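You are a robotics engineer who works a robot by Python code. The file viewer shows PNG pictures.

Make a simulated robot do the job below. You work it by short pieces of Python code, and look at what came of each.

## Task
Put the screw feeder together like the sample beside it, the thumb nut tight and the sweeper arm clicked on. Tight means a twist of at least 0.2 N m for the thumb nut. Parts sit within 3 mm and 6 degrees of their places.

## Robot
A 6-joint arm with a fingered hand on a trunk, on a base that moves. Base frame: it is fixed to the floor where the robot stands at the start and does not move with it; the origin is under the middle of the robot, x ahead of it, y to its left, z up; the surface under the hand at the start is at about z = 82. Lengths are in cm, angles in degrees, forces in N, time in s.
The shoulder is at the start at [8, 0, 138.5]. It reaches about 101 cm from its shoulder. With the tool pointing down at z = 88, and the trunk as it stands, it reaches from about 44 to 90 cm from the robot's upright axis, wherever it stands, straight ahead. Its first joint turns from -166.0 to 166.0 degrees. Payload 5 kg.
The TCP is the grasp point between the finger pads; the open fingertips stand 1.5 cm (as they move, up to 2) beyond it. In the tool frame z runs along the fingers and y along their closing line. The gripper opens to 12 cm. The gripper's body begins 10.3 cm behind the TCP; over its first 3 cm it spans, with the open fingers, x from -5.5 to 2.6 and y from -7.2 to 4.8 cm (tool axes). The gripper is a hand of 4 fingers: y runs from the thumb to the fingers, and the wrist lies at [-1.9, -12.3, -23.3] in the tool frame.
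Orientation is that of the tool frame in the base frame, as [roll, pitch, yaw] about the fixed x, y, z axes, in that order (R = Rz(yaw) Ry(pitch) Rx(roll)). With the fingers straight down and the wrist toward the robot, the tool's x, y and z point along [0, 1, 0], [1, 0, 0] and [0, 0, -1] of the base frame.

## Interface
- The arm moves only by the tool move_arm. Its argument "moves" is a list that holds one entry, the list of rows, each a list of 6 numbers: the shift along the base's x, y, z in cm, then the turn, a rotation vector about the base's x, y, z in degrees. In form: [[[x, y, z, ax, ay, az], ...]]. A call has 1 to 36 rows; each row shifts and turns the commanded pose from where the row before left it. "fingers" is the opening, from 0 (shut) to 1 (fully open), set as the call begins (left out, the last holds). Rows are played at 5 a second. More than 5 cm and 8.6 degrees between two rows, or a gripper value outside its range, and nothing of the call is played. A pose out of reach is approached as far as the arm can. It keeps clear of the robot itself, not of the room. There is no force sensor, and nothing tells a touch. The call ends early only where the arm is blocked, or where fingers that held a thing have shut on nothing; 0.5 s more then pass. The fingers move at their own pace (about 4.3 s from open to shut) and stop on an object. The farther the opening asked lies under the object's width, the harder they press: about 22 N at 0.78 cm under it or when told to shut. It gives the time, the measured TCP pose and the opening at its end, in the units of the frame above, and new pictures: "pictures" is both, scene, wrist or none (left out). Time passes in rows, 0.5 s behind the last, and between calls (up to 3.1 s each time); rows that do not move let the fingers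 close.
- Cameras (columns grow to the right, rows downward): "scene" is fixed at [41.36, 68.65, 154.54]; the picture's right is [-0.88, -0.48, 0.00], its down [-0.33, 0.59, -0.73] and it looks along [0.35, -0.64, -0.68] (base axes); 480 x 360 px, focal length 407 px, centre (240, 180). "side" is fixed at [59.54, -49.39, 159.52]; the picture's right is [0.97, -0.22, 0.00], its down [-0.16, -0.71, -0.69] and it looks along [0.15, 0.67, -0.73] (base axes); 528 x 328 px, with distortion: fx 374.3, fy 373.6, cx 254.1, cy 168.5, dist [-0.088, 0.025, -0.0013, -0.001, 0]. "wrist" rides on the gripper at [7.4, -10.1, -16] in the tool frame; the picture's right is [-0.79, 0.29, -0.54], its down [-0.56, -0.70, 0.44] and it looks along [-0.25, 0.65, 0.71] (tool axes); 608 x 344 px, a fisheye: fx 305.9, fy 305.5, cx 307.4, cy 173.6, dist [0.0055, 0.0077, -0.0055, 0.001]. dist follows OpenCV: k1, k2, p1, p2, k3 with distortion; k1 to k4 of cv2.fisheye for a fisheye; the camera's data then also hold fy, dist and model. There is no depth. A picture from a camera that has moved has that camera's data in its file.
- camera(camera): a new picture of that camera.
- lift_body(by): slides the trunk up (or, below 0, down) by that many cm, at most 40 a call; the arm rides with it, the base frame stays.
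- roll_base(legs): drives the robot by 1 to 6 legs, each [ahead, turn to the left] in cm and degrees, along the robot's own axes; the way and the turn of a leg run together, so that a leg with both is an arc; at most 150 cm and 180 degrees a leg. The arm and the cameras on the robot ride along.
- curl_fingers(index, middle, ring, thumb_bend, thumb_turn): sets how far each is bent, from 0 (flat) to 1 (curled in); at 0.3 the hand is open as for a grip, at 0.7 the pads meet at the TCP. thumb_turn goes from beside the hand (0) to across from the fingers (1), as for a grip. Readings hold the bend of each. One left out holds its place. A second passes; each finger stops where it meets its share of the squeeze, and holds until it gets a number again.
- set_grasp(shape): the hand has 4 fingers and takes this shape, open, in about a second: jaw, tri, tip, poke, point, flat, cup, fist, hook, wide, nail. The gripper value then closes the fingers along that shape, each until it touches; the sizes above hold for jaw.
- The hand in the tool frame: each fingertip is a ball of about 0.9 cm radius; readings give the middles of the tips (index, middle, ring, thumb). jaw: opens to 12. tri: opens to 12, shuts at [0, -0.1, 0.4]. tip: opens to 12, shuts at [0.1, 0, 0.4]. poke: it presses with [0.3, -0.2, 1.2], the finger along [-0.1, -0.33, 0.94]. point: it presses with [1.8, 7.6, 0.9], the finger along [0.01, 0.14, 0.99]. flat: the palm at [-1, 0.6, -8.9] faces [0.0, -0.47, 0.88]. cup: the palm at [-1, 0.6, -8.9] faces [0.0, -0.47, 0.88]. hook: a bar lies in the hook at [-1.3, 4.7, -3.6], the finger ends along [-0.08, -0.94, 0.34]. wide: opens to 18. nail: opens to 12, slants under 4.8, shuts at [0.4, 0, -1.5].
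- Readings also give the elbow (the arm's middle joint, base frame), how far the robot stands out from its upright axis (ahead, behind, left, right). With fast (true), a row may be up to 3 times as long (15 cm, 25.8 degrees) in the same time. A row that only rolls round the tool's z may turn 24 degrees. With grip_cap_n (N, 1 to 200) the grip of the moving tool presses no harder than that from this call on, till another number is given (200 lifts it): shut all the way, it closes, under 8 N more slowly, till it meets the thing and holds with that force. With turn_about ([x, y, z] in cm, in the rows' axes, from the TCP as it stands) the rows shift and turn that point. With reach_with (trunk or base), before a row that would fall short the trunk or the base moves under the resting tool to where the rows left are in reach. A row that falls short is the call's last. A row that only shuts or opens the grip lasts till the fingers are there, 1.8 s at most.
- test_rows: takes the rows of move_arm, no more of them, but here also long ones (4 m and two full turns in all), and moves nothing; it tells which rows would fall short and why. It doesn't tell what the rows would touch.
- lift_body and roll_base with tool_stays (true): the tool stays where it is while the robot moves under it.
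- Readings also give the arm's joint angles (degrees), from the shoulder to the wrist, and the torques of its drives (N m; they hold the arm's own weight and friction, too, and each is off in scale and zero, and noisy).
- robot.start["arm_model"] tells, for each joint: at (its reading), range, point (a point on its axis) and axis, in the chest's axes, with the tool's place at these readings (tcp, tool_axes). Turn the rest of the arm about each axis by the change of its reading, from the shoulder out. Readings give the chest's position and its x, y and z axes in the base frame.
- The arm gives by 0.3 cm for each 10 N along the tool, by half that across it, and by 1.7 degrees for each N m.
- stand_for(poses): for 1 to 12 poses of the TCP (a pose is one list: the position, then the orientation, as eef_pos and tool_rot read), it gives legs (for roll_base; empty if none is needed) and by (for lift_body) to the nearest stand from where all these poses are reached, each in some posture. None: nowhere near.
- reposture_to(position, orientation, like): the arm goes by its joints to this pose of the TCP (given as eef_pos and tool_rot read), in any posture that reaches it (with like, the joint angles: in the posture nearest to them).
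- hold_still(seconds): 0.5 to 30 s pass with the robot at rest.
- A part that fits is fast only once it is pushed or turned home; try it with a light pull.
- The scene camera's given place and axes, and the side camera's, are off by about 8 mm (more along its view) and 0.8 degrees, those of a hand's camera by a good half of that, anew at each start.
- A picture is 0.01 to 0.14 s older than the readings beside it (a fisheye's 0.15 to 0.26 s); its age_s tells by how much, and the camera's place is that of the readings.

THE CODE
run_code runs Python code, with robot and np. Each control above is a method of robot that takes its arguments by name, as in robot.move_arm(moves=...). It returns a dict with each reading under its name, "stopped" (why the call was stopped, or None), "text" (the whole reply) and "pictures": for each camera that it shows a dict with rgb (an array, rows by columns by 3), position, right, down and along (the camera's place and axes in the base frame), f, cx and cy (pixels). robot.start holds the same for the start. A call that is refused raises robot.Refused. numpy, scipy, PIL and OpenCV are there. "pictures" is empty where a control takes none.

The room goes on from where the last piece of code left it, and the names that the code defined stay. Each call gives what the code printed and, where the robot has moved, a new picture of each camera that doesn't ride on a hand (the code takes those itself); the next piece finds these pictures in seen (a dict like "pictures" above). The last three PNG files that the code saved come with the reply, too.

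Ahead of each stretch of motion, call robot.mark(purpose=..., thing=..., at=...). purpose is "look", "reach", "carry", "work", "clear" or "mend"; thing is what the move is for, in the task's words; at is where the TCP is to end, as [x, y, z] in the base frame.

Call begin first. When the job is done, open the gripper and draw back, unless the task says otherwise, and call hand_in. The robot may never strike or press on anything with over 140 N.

Request:
begin()

```text
The code runs in /workdir/runs/start0.
time_s: 0.0
eef_pos: [71.59, 1.37, 118.09]
tool_rot: [179.8, 0.0, 90.0]
width: 11.95
shape: jaw
bend: [0.3, 0.3, 0.3, 0.3, 0.97]
fingertips: [[0.89, 6.77, 0.42], [-1.46, 6.86, 0.51], [-3.52, 6.97, 0.0], [0.03, -6.89, 0.18]]
joint angles: [0.7, 46.1, 0.0, 106.3, 0.5, -115.2, -0.4]
joint torques: [-0.58, 26.5, 0.69, 5.52, -0.15, 1.23, 0.03]
elbow: [39.88, -0.53, 113.33]
trunk travel left (down, up): [-66.5, 17.5]
robot x, y, heading: [-0.07, -0.13, 0.0]
stands out: [80.8, 29.6, 33.8, 33.8]
chest position: [0.06, -0.03, 138.44]
chest axes: [[1.0, 0.0, -0.0001], [0.0, 1.0, 0.0], [0.0001, 0.0, 1.0]]
at 0 s; pictures: scene, side
```

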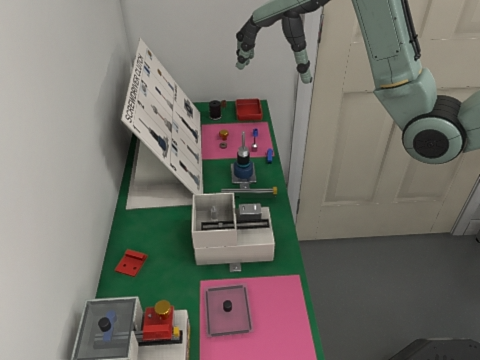

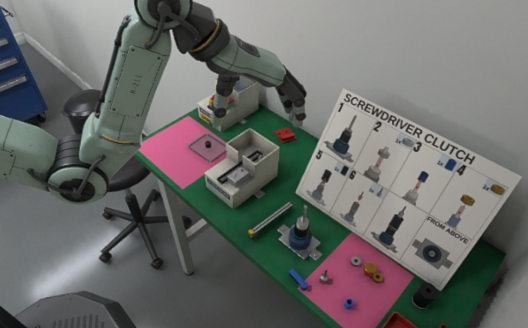

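```python
from PIL import Image
import cv2, json
def save(p, name, crop=None, s=3):
    im = Image.fromarray(np.asarray(p['rgb']).astype(np.uint8))
    if crop: im = im.crop(crop)
    im = im.resize((int(im.width*s), int(im.height*s)), Image.BICUBIC)
    im.save(name)
print(robot.start.keys())
print(robot.start['arm_model'])
P={}
for c in ['scene','side','wrist']:
    r = robot.camera(camera=c)
    P[c]=r['pictures'][c]
    print({k:v for k,v in P[c].items() if k!='rgb'})
    save(P[c], c+'.png', s=2.5)
```

```text
dict_keys(['stopped', 'text', 'time_s', 'eef_pos', 'tool_rot', 'width', 'shape', 'bend', 'fingertips', 'joint angles', 'joint torques', 'elbow', 'trunk travel left (down, up)', 'robot x, y, heading', 'stands out', 'chest position', 'chest axes', 'pictures', 'arm_model'])
{'at': [0.69, 46.08, 0.0, 106.26, 0.48, -115.17, -0.36], 'range': [[-164.0, 164.0], [-66.0, 124.0], [0.0, 0.0], [2.0, 147.0], [-164.0, 164.0], [-115.0, 115.0], [-172.0, 172.0]], 'point': [[7.98, 0.0, 10.51], [7.99, 0.0, 0.01], [16.78, -0.11, -8.46], [40.0, -0.39, -25.44], [48.47, -0.49, -17.6], [59.2, -0.62, 2.87], [63.43, -0.62, -2.71]], 'axis': [[0.0001, 0.0, -1.0], [-0.0121, -0.9999, 0.0], [0.0, 0.0, 0.0], [-0.0121, -0.9999, 0.0], [0.4641, -0.0056, 0.8858], [-0.0047, -1.0, -0.0039], [0.6043, 0.0002, -0.7967]], 'slides': [False, False, False, False, False, False, False], 'tcp': [71.56, 1.33, -20.39], 'tool_axes': [[-0.0003, 1.0, 0.0001], [1.0, 0.0003, 0.0032], [0.0032, 0.0001, -1.0]]}
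{'position': array([ 41.36,  68.65, 154.54]), 'right': array([-0.8762, -0.4819,  0.    ]), 'down': array([-0.3268,  0.5944, -0.7348]), 'along': array([ 0.3541, -0.6439, -0.6783]), 'f': 406.9, 'cx': 240.0, 'cy': 180.0, 'age_s': 0.03}
{'position': array([ 59.54, -49.39, 159.52]), 'right': array([ 0.9744, -0.2247,  0.    ]), 'down': array([-0.1633, -0.7079, -0.6872]), 'along': array([ 0.1544,  0.6696, -0.7265]), 'f': 374.3, 'cx': 254.1, 'cy': 168.5, 'fy': 373.6, 'dist': array([-0.088 ,  0.025 , -0.0013, -0.001 ,  0.    ]), 'model': 'radial', 'age_s': 0.015}
{'position': array([ 61.57,   8.69, 134.11]), 'right': array([ 0.2862, -0.7899,  0.5424]), 'down': array([-0.6995, -0.5591, -0.4452]), 'along': array([ 0.6549, -0.252 , -0.7125]), 'f': 305.9, 'cx': 307.4, 'cy': 173.6, 'fy': 305.5, 'dist': array([ 0.0055,  0.0077, -0.0055,  0.001 ]), 'model': 'fisheye', 'age_s': 0.242}
at 0 s; pictures: scene.png, side.png, wrist.png
```

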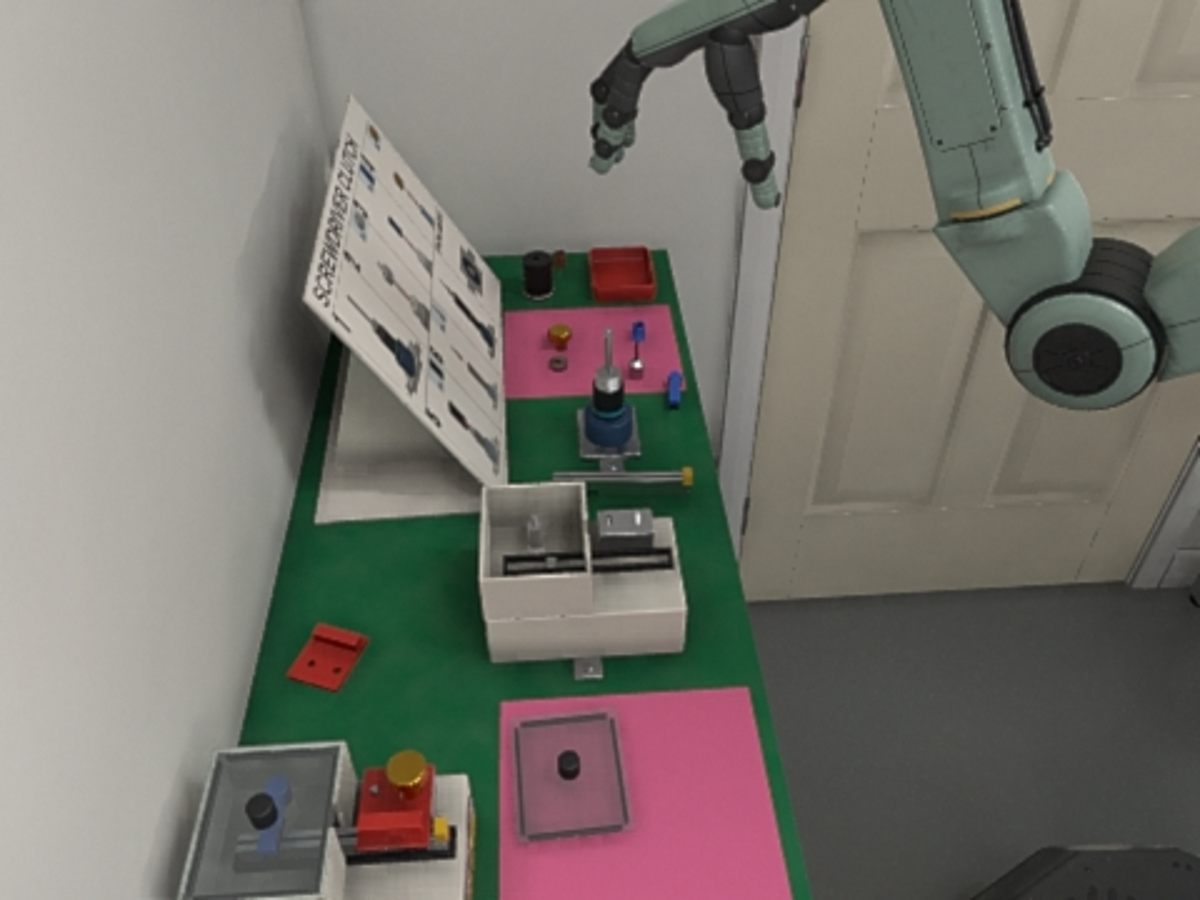

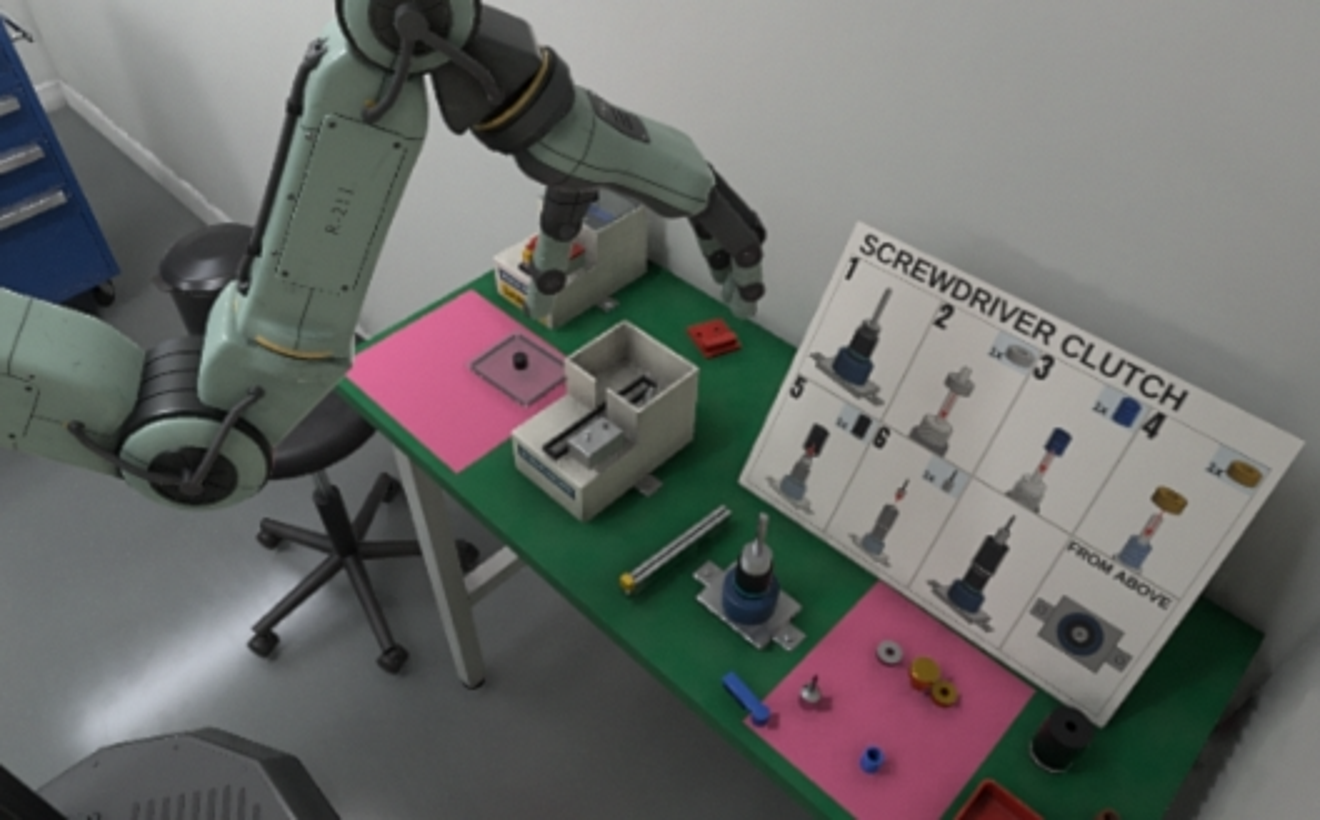

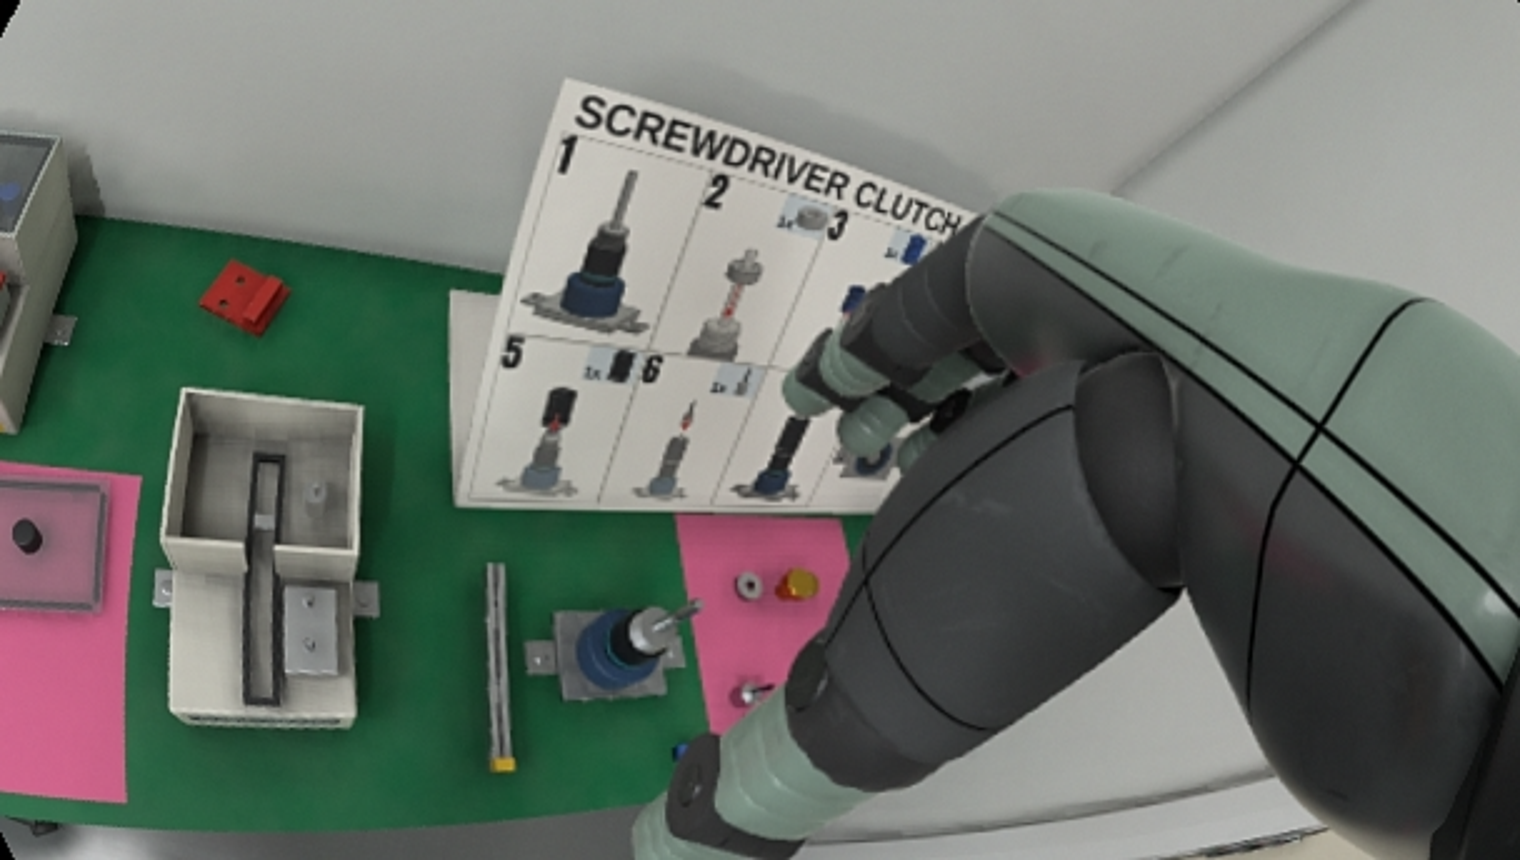

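```python
from scipy.spatial.transform import Rotation as Rot
def Kof(p): return np.array([[p['f'],0,p['cx']],[0,p.get('fy',p['f']),p['cy']],[0,0,1.]])
def Rof(p): return np.stack([p['right'],p['down'],p['along']],0)
def ray(p,uv):
    uv=np.array(uv,float).reshape(-1,1,2)
    m=p.get('model')
    if m=='fisheye': n=cv2.fisheye.undistortPoints(uv,Kof(p),np.array(p['dist'],float))
    elif m: n=cv2.undistortPoints(uv,Kof(p),np.array(p['dist'],float))
    else: n=cv2.undistortPoints(uv,Kof(p),None)
    n=n.reshape(-1,2); d=np.c_[n,np.ones(len(n))]@Rof(p)
    d/=np.linalg.norm(d,axis=1,keepdims=True)
    return d if len(d)>1 else d[0]
def proj(p,X):
    X=np.array(X,float).reshape(-1,3); c=(X-p['position'])@Rof(p).T
    m=p.get('model')
    if m=='fisheye':
        r=np.hypot(c[:,0],c[:,1]); th=np.arctan2(r,c[:,2]); k=p['dist']
        td=th*(1+k[0]*th**2+k[1]*th**4+k[2]*th**6+k[3]*th**8)
        s=td/np.maximum(r,1e-9)
        u=np.c_[p['f']*c[:,0]*s+p['cx'],p['fy']*c[:,1]*s+p['cy']]
    else:
        u,_=cv2.projectPoints(c,np.zeros(3),np.zeros(3),Kof(p),np.array(p['dist'],float) if m else None); u=u.reshape(-1,2)
    return u if len(u)>1 else u[0]
def onz(p,uv,z):
    d=ray(p,uv); return p['position']+d*(z-p['position'][2])/d[2]
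def tri(obs):
    A=np.zeros((3,3));b=np.zeros(3)
    for p,uv in obs:
        d=ray(p,uv);M=np.eye(3)-np.outer(d,d);A+=M;b+=M@p['position']
    X=np.linalg.solve(A,b)
    return X,[np.round(proj(p,X)-np.array(uv),1) for p,uv in obs]
def crop(p,name,box,s=8,grid=True):
    im=np.asarray(p['rgb']).astype(np.uint8)[box[1]:box[3],box[0]:box[2]]
    im=cv2.resize(im,None,fx=s,fy=s,interpolation=cv2.INTER_CUBIC).copy()
    if grid:
        st=10 if s>=5 else 20
        for u in range((box[0]//st+1)*st,box[2],st):
            x=int((u-box[0]+0.5)*s); cv2.line(im,(x,0),(x,8),(255,255,0),1); cv2.putText(im,str(u),(x-12,20),0,0.4,(255,255,0),1)
        for v in range((box[1]//st+1)*st,box[3],st):
            y=int((v-box[1]+0.5)*s); cv2.line(im,(0,y),(8,y),(255,255,0),1); cv2.putText(im,str(v),(10,y+4),0,0.4,(255,255,0),1)
    Image.fromarray(im).save(name)
np.set_printoptions(precision=2,suppress=True)
P0=dict(P)
crop(P['scene'],'a.png',(65,280,205,360),9)
crop(P['scene'],'b.png',(180,175,290,280),9)
crop(P['wrist'],'c.png',(50,90,230,320),5)
```

```text
at 0 s; pictures: a.png, b.png, c.png
```

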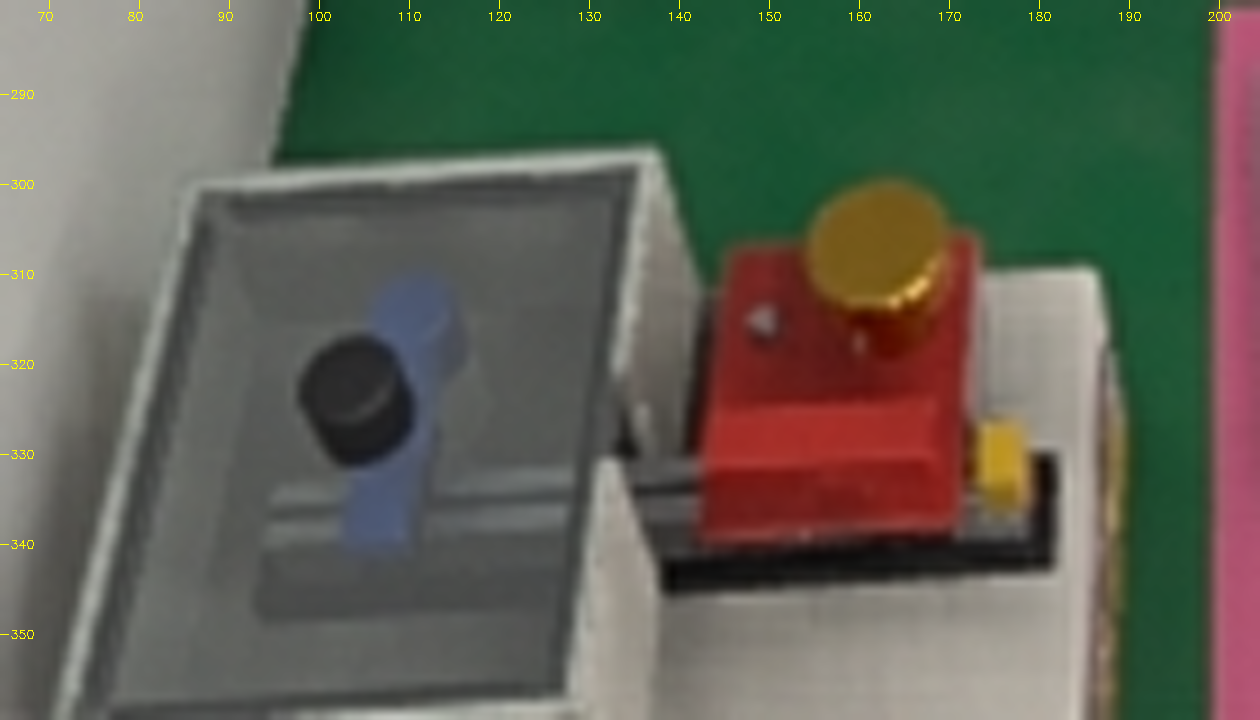

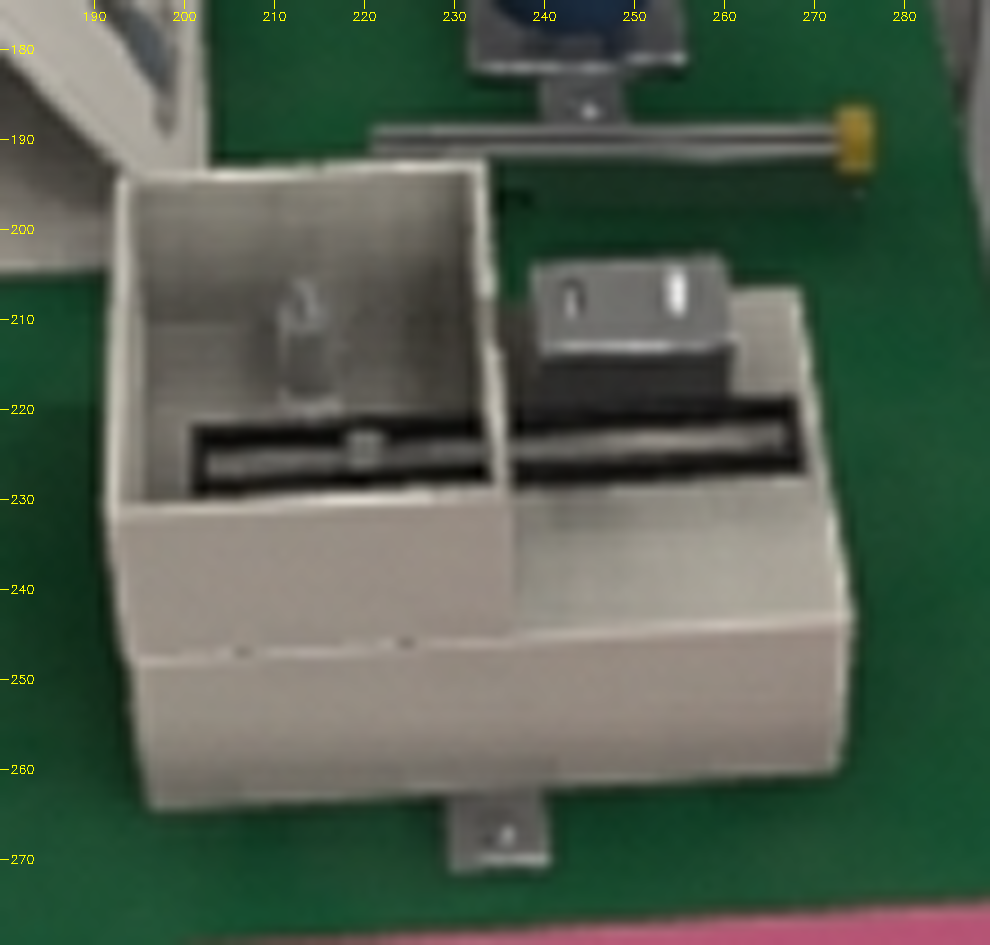

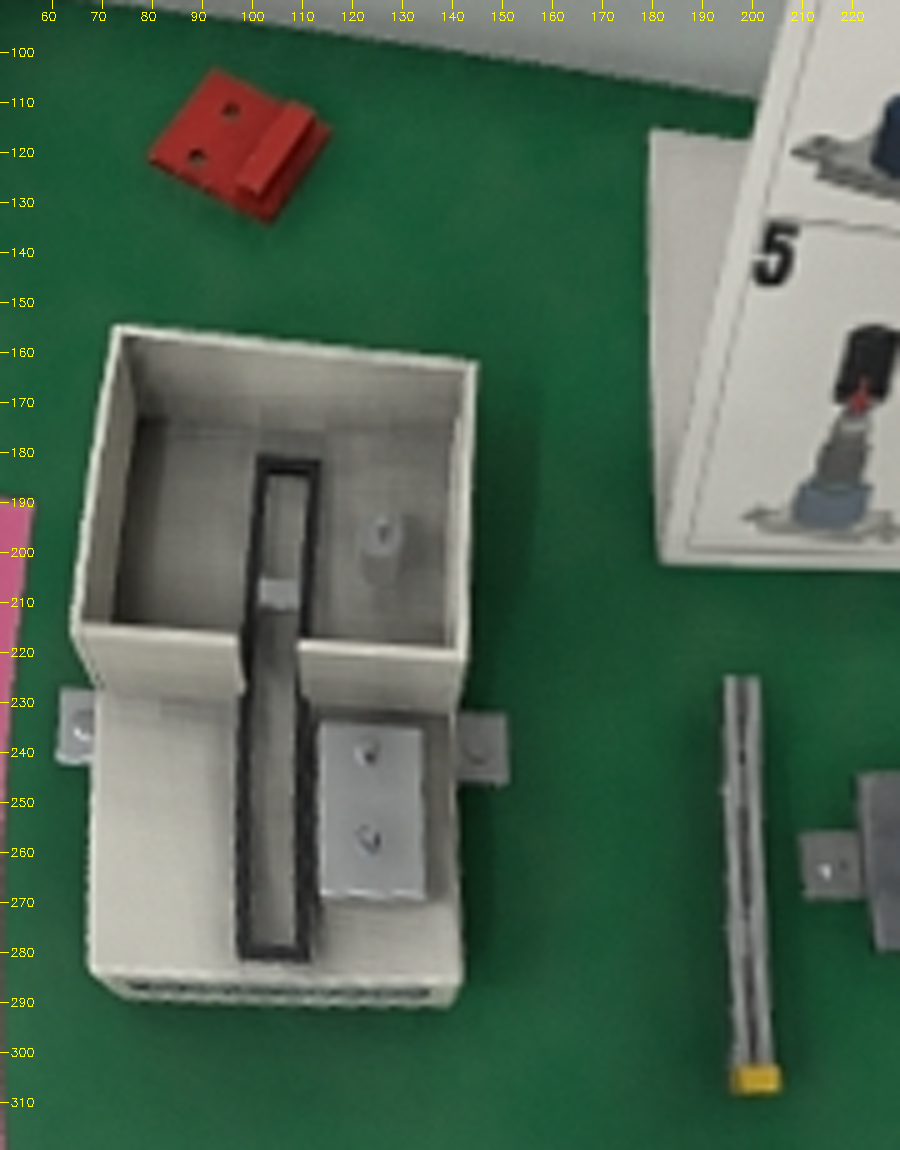

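```python
crop(P['side'],'a.png',(180,70,310,220),7)
crop(P['side'],'b.png',(240,190,420,328),7)
crop(P['scene'],'c.png',(195,95,290,205),9)
```

```text
at 0 s; pictures: a.png, b.png, c.png
```

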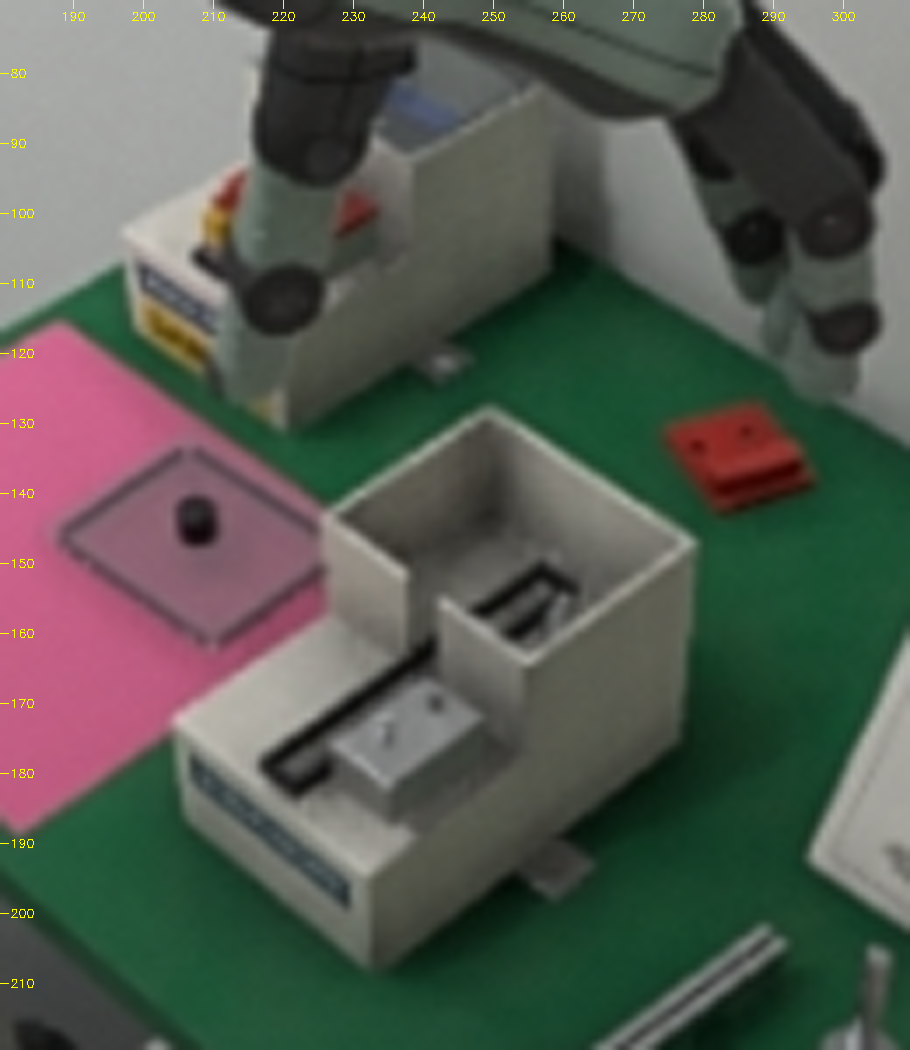

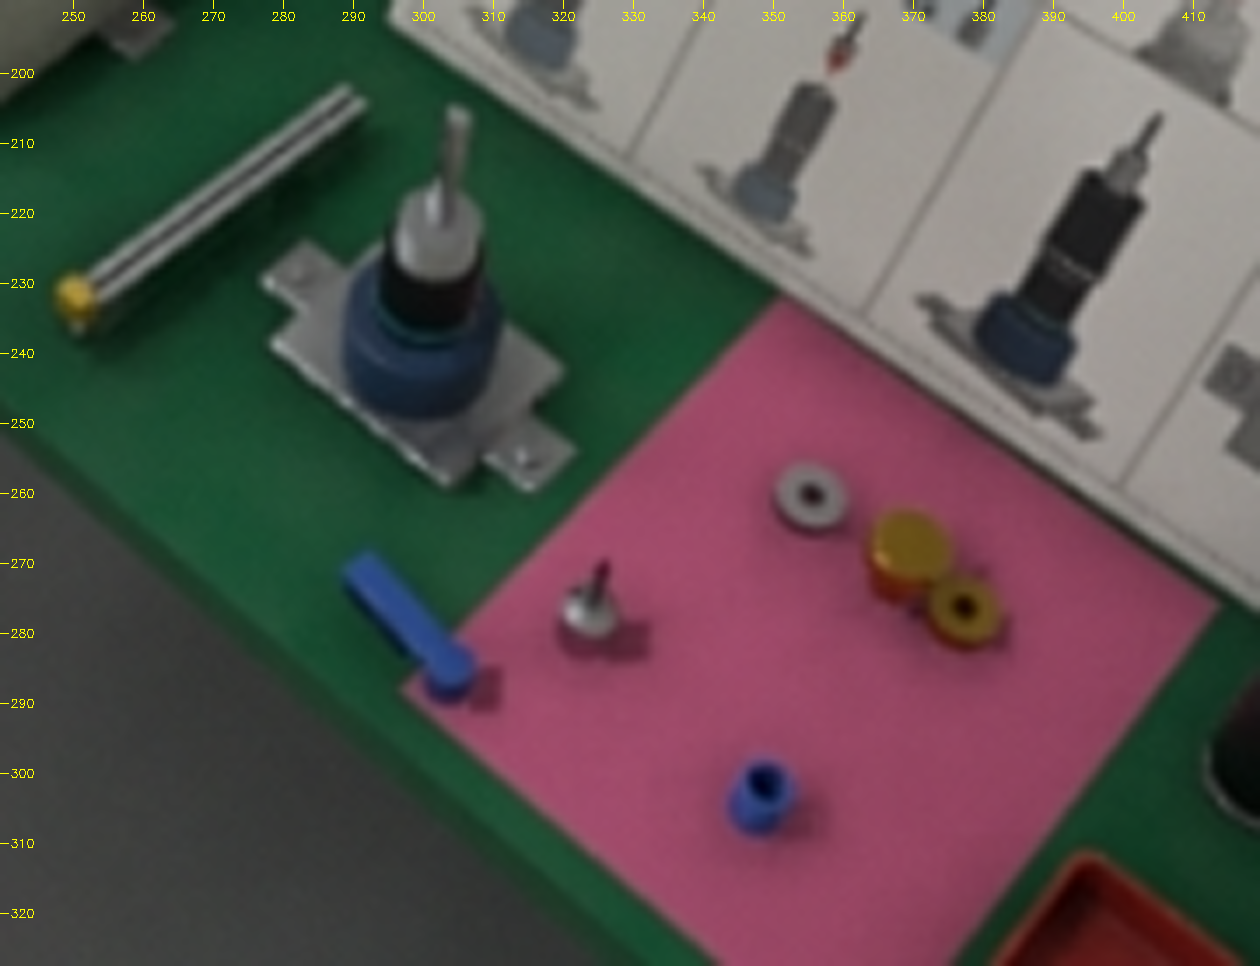

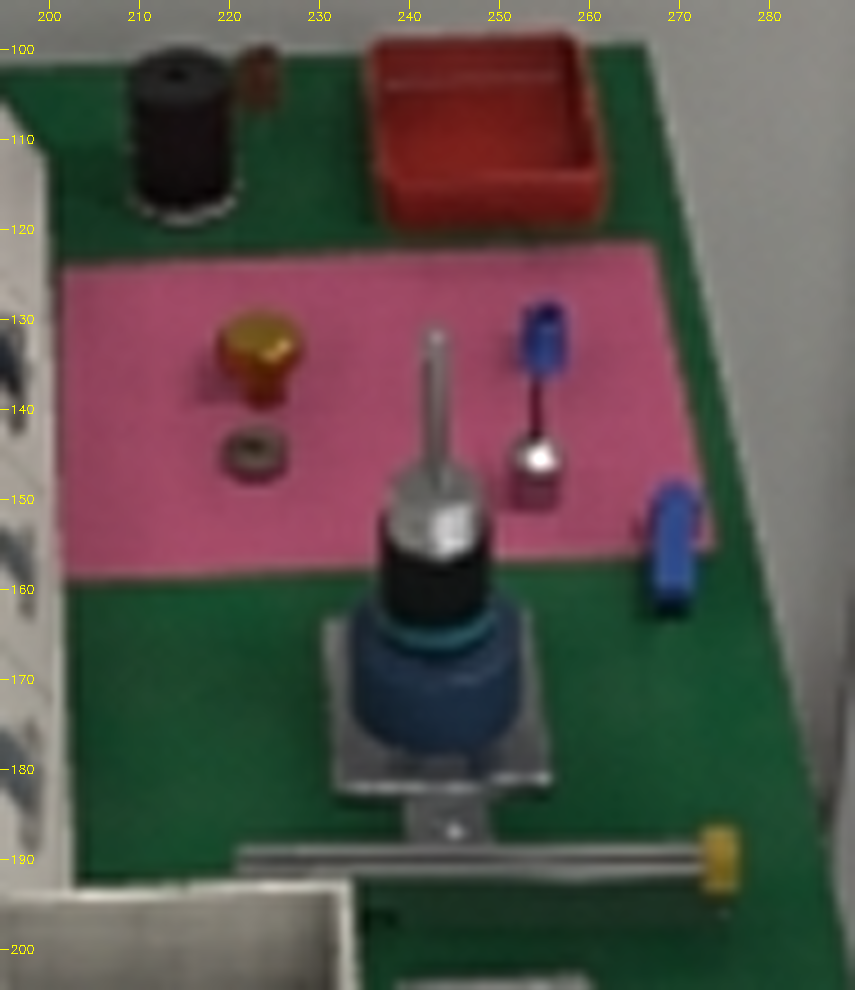

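```python
W,S,D=P0['wrist'],P0['scene'],P0['side']
pts={
'A':[(W,(72.5,155)),(S,(191.5,231.5)),(D,(249.5,127.7))],
'B':[(W,(145,162)),(S,(192.7,193.7)),(D,(279,147))],
'C':[(W,(142.5,221.5)),(S,(233.5,192.2)),(D,(254.8,165))],
'D':[(W,(64,216)),(S,(236,230)),(D,(225.5,143.3))],
'E':[(W,(67.5,283.5)),(S,(274,243.3)),(D,(204.3,172.3))],
'F':[(W,(142,285)),(S,(268.5,206.7)),(D,(232.5,195.5))],
'railend':[(W,(198,225)),(S,(220.7,190)),(D,(290.7,202.7))],
'railyel':[(W,(201.3,305)),(S,(274.6,188.7)),(D,(250,231.3))],
'nut':[(W,(320,233)),(S,(223.3,132)),(D,(369.7,267.5))],
'washer':[(W,(299,234)),(S,(222.7,144.2)),(D,(355.5,260.3))],
'lidknob':[(W,(9.5,213)),(S,(227,304)),(D,(207.5,142.5))],
'spindle':[(W,(279,241.5)),(S,(243,131.5)),(D,(305,205.5))],
'matc':[(S,(274,155.5)),(D,(296.7,288))],
'hub':[(S,(269.5,150)),(D,(304,284.5))],
'armtip':[(S,(269,160.5)),(D,(290.3,270))],
'mat2':[(S,(299.5,275)),(D,(182.5,188.3)),(W,(50,320))],
}
for k,o in pts.items():
    X,e=tri(o);print(k,X,e)
crop(S,'a.png',(105,240,160,285),16)
crop(W,'b.png',(70,95,125,140),16)
crop(S,'c.png',(195,275,265,345),12)
```

```text
A [75.83 27.49 92.61] [array([-2.3,  4.3]), array([-3.8, -2.2]), array([-0.5,  0.4])]
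B [81.76 18.24 92.56] [array([-3.5,  5. ]), array([-3.6, -2.8]), array([-0.1,  0.5])]
C [74.19 13.44 92.32] [array([-3.5,  4.6]), array([-3.3, -2.3]), array([-0.1,  0.7])]
D [68.32 22.79 92.41] [array([-2.7,  3.6]), array([-3.6, -2. ]), array([-0.5,  0.9])]
E [61.61 18.43 87.32] [array([-2.3,  2.5]), array([-3.1, -1.5]), array([-0.6,  1. ])]
F [67.49  9.16 87.11] [array([-3.5,  3.8]), array([-3.3, -2.1]), array([-0.2,  1.1])]
railend [82.04  6.3  83.57] [array([-4.1,  3.5]), array([-2.9, -2.9]), array([0. , 1.1])]
railyel [69.99 -0.28 83.97] [array([-4.9,  2.9]), array([-2.3, -2.6]), array([0.5, 1.5])]
nut [ 94.15 -15.78  83.88] [array([-5.9,  3.7]), array([-2. , -4.2]), array([0.8, 1. ])]
washer [ 92.49 -12.38  82.  ] [array([-4.9,  3.7]), array([-2.3, -3.6]), array([0.5, 0.9])]
lidknob [64.26 33.66 83.88] [array([-1.6,  2.8]), array([-3.6, -1.6]), array([-0.6,  0.6])]
spindle [81.25 -4.12 95.68] [array([-6.6,  4.2]), array([-2.5, -4.1]), array([0.3, 1.5])]
matc [ 76.8  -15.13  80.83] [array([-1.5, -0.7]), array([-1.9,  1. ])]
hub [ 78.35 -15.28  82.13] [array([-1.4, -0.7]), array([-1.8,  1. ])]
armtip [ 76.46 -11.09  82.04] [array([-1.4, -0.7]), array([-1.6,  0.9])]
mat2 [55.03 19.2  81.54] [array([-3.5, -1.6]), array([-1. ,  1.3]), array([-2.4,  1.9])]
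at 0 s; pictures: a.png, b.png, c.png
```

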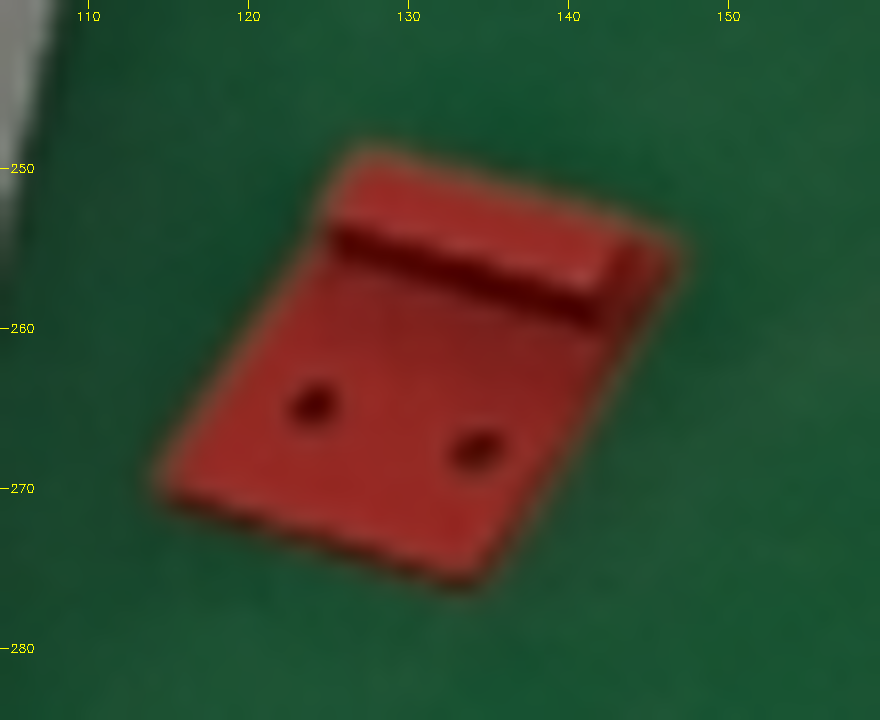

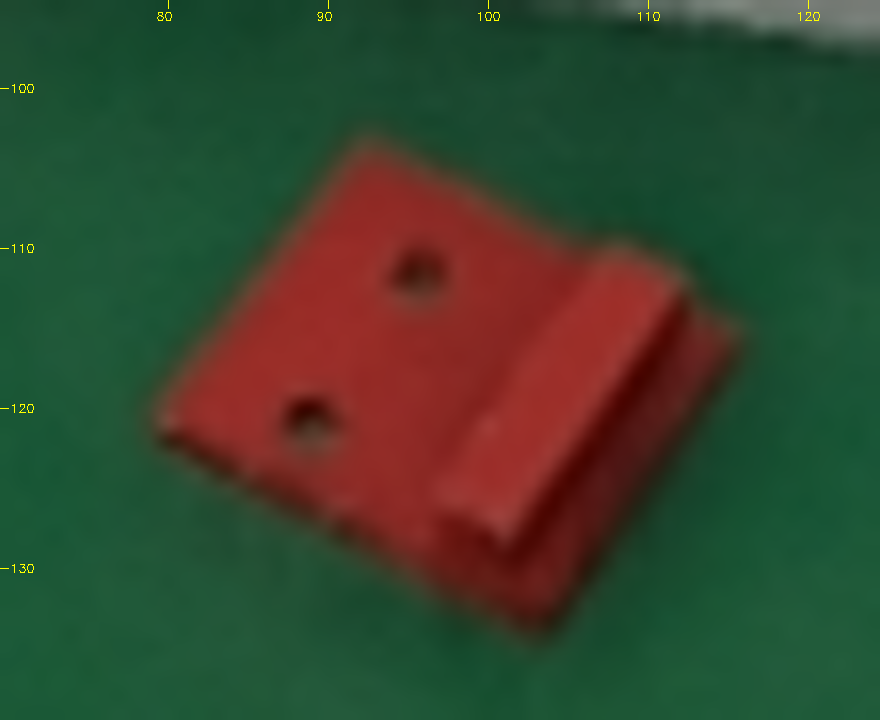

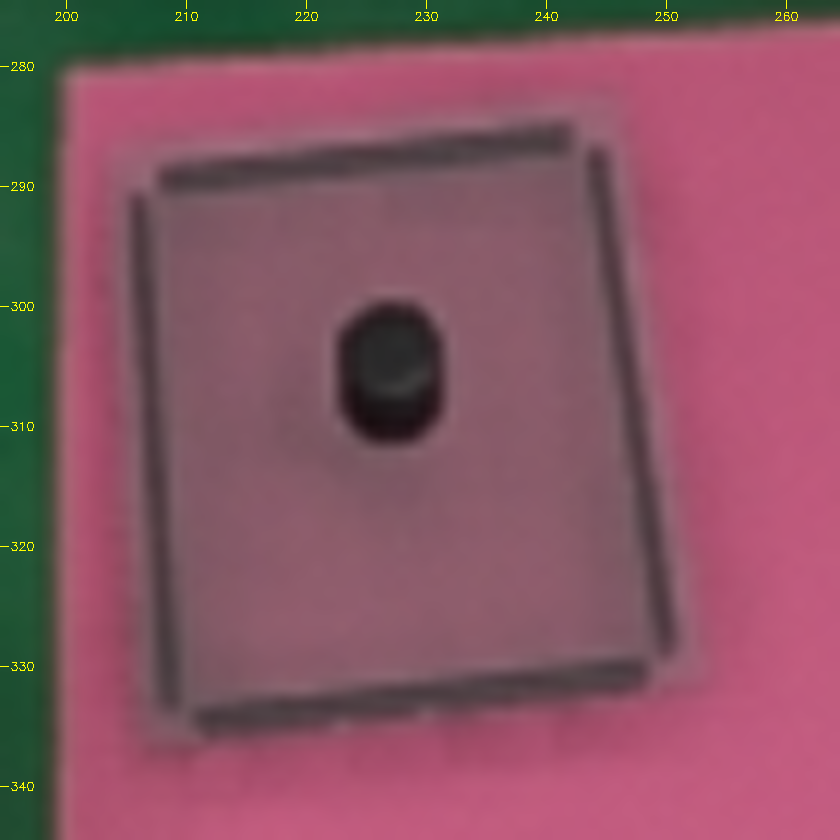

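```python
am=robot.start['arm_model']
def fk(q,chest=np.array([0.06,-0.03,138.44])):
    R=np.eye(3);t=np.zeros(3);pts=[]
    for i in range(7):
        a=np.array(am['axis'][i]);p=np.array(am['point'][i])
        pts.append(R@p+t+chest)
        if np.linalg.norm(a)<0.5: continue
        Ri=Rot.from_rotvec(a/np.linalg.norm(a)*np.radians(q[i]-am['at'][i])).as_matrix()
        t=t+R@(p-Ri@p);R=R@Ri
    return R@np.array(am['tcp'])+t+chest,R@np.array(am['tool_axes']).T,pts
from scipy.optimize import least_squares
def Rtool(yaw,tx=0,ty=0):
    # yaw: heading of tool y; tx,ty tilts about tool x,y
    a=np.radians(yaw);y=np.array([np.cos(a),np.sin(a),0]);z=np.array([0,0,-1.]);x=np.cross(y,z)
    return np.stack([x,y,z],1)@Rot.from_euler('xy',[tx,ty],degrees=True).as_matrix()
idx=[0,1,3,4,5,6]
def ik(pos,R,q0=None,chest=np.array([0.06,-0.03,138.44])):
    q0=np.array([0,50,0,60,0,-70,0.]) if q0 is None else np.array(q0,float)
    def f(x):
        q=np.zeros(7);q[idx]=x;p,Rr,_=fk(q,chest)
        return np.r_[p-pos,Rot.from_matrix(Rr@R.T).as_rotvec()*30]
    lo=np.array(am['range'])[idx,0];hi=np.array(am['range'])[idx,1]
    s=least_squares(f,np.clip(q0[idx],lo+.1,hi-.1),bounds=(lo,hi))
    q=np.zeros(7);q[idx]=s.x
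    return q,np.linalg.norm(s.fun)
for name,pos in [('rail',(78,4,84)),('stud',(68,13,92)),('hopper',(74,20,89)),('nut',(94,-16,84)),('arm',(78,-14,83)),('plate',(85,35,83)),('lid',(64,34,84))]:
    out=[]
    for sg in (1,-1):
        q=None;last=None
        for yaw in range(0,200,10):
            q,e=ik(np.array(pos,float),Rtool(sg*yaw),q)
            if e<0.05: out.append(sg*yaw)
    print(name,sorted(set(out)))
crop(W,'a.png',(90,170,160,295),9)
crop(S,'b.png',(225,0,325,95),9)
crop(W,'c.png',(240,130,400,344),5)
```

```text
rail [-80, -70, -60, -50, -40, -30, -20, -10, 0, 10, 20, 30, 40, 50, 60, 70]
stud [-80, -70, -60, -50, -40, -30, -20, -10, 0, 10, 20, 30, 40, 50, 60, 70, 80, 90, 100, 110, 120, 130, 140]
hopper [-80, -70, -60, -50, -40, -30, -20, -10, 0, 10, 20, 30, 40, 50, 60, 70, 80, 90]
nut []
arm [-80, -70, -60, -50, -40, -30, -20, -10, 0, 10, 20, 30, 40]
plate []
lid [-70, -60, -50, -40, -30, -20, -10, 0, 10, 20, 30, 40, 50, 60, 70, 80, 90, 100, 110, 120]
at 0 s; pictures: a.png, b.png, c.png
```

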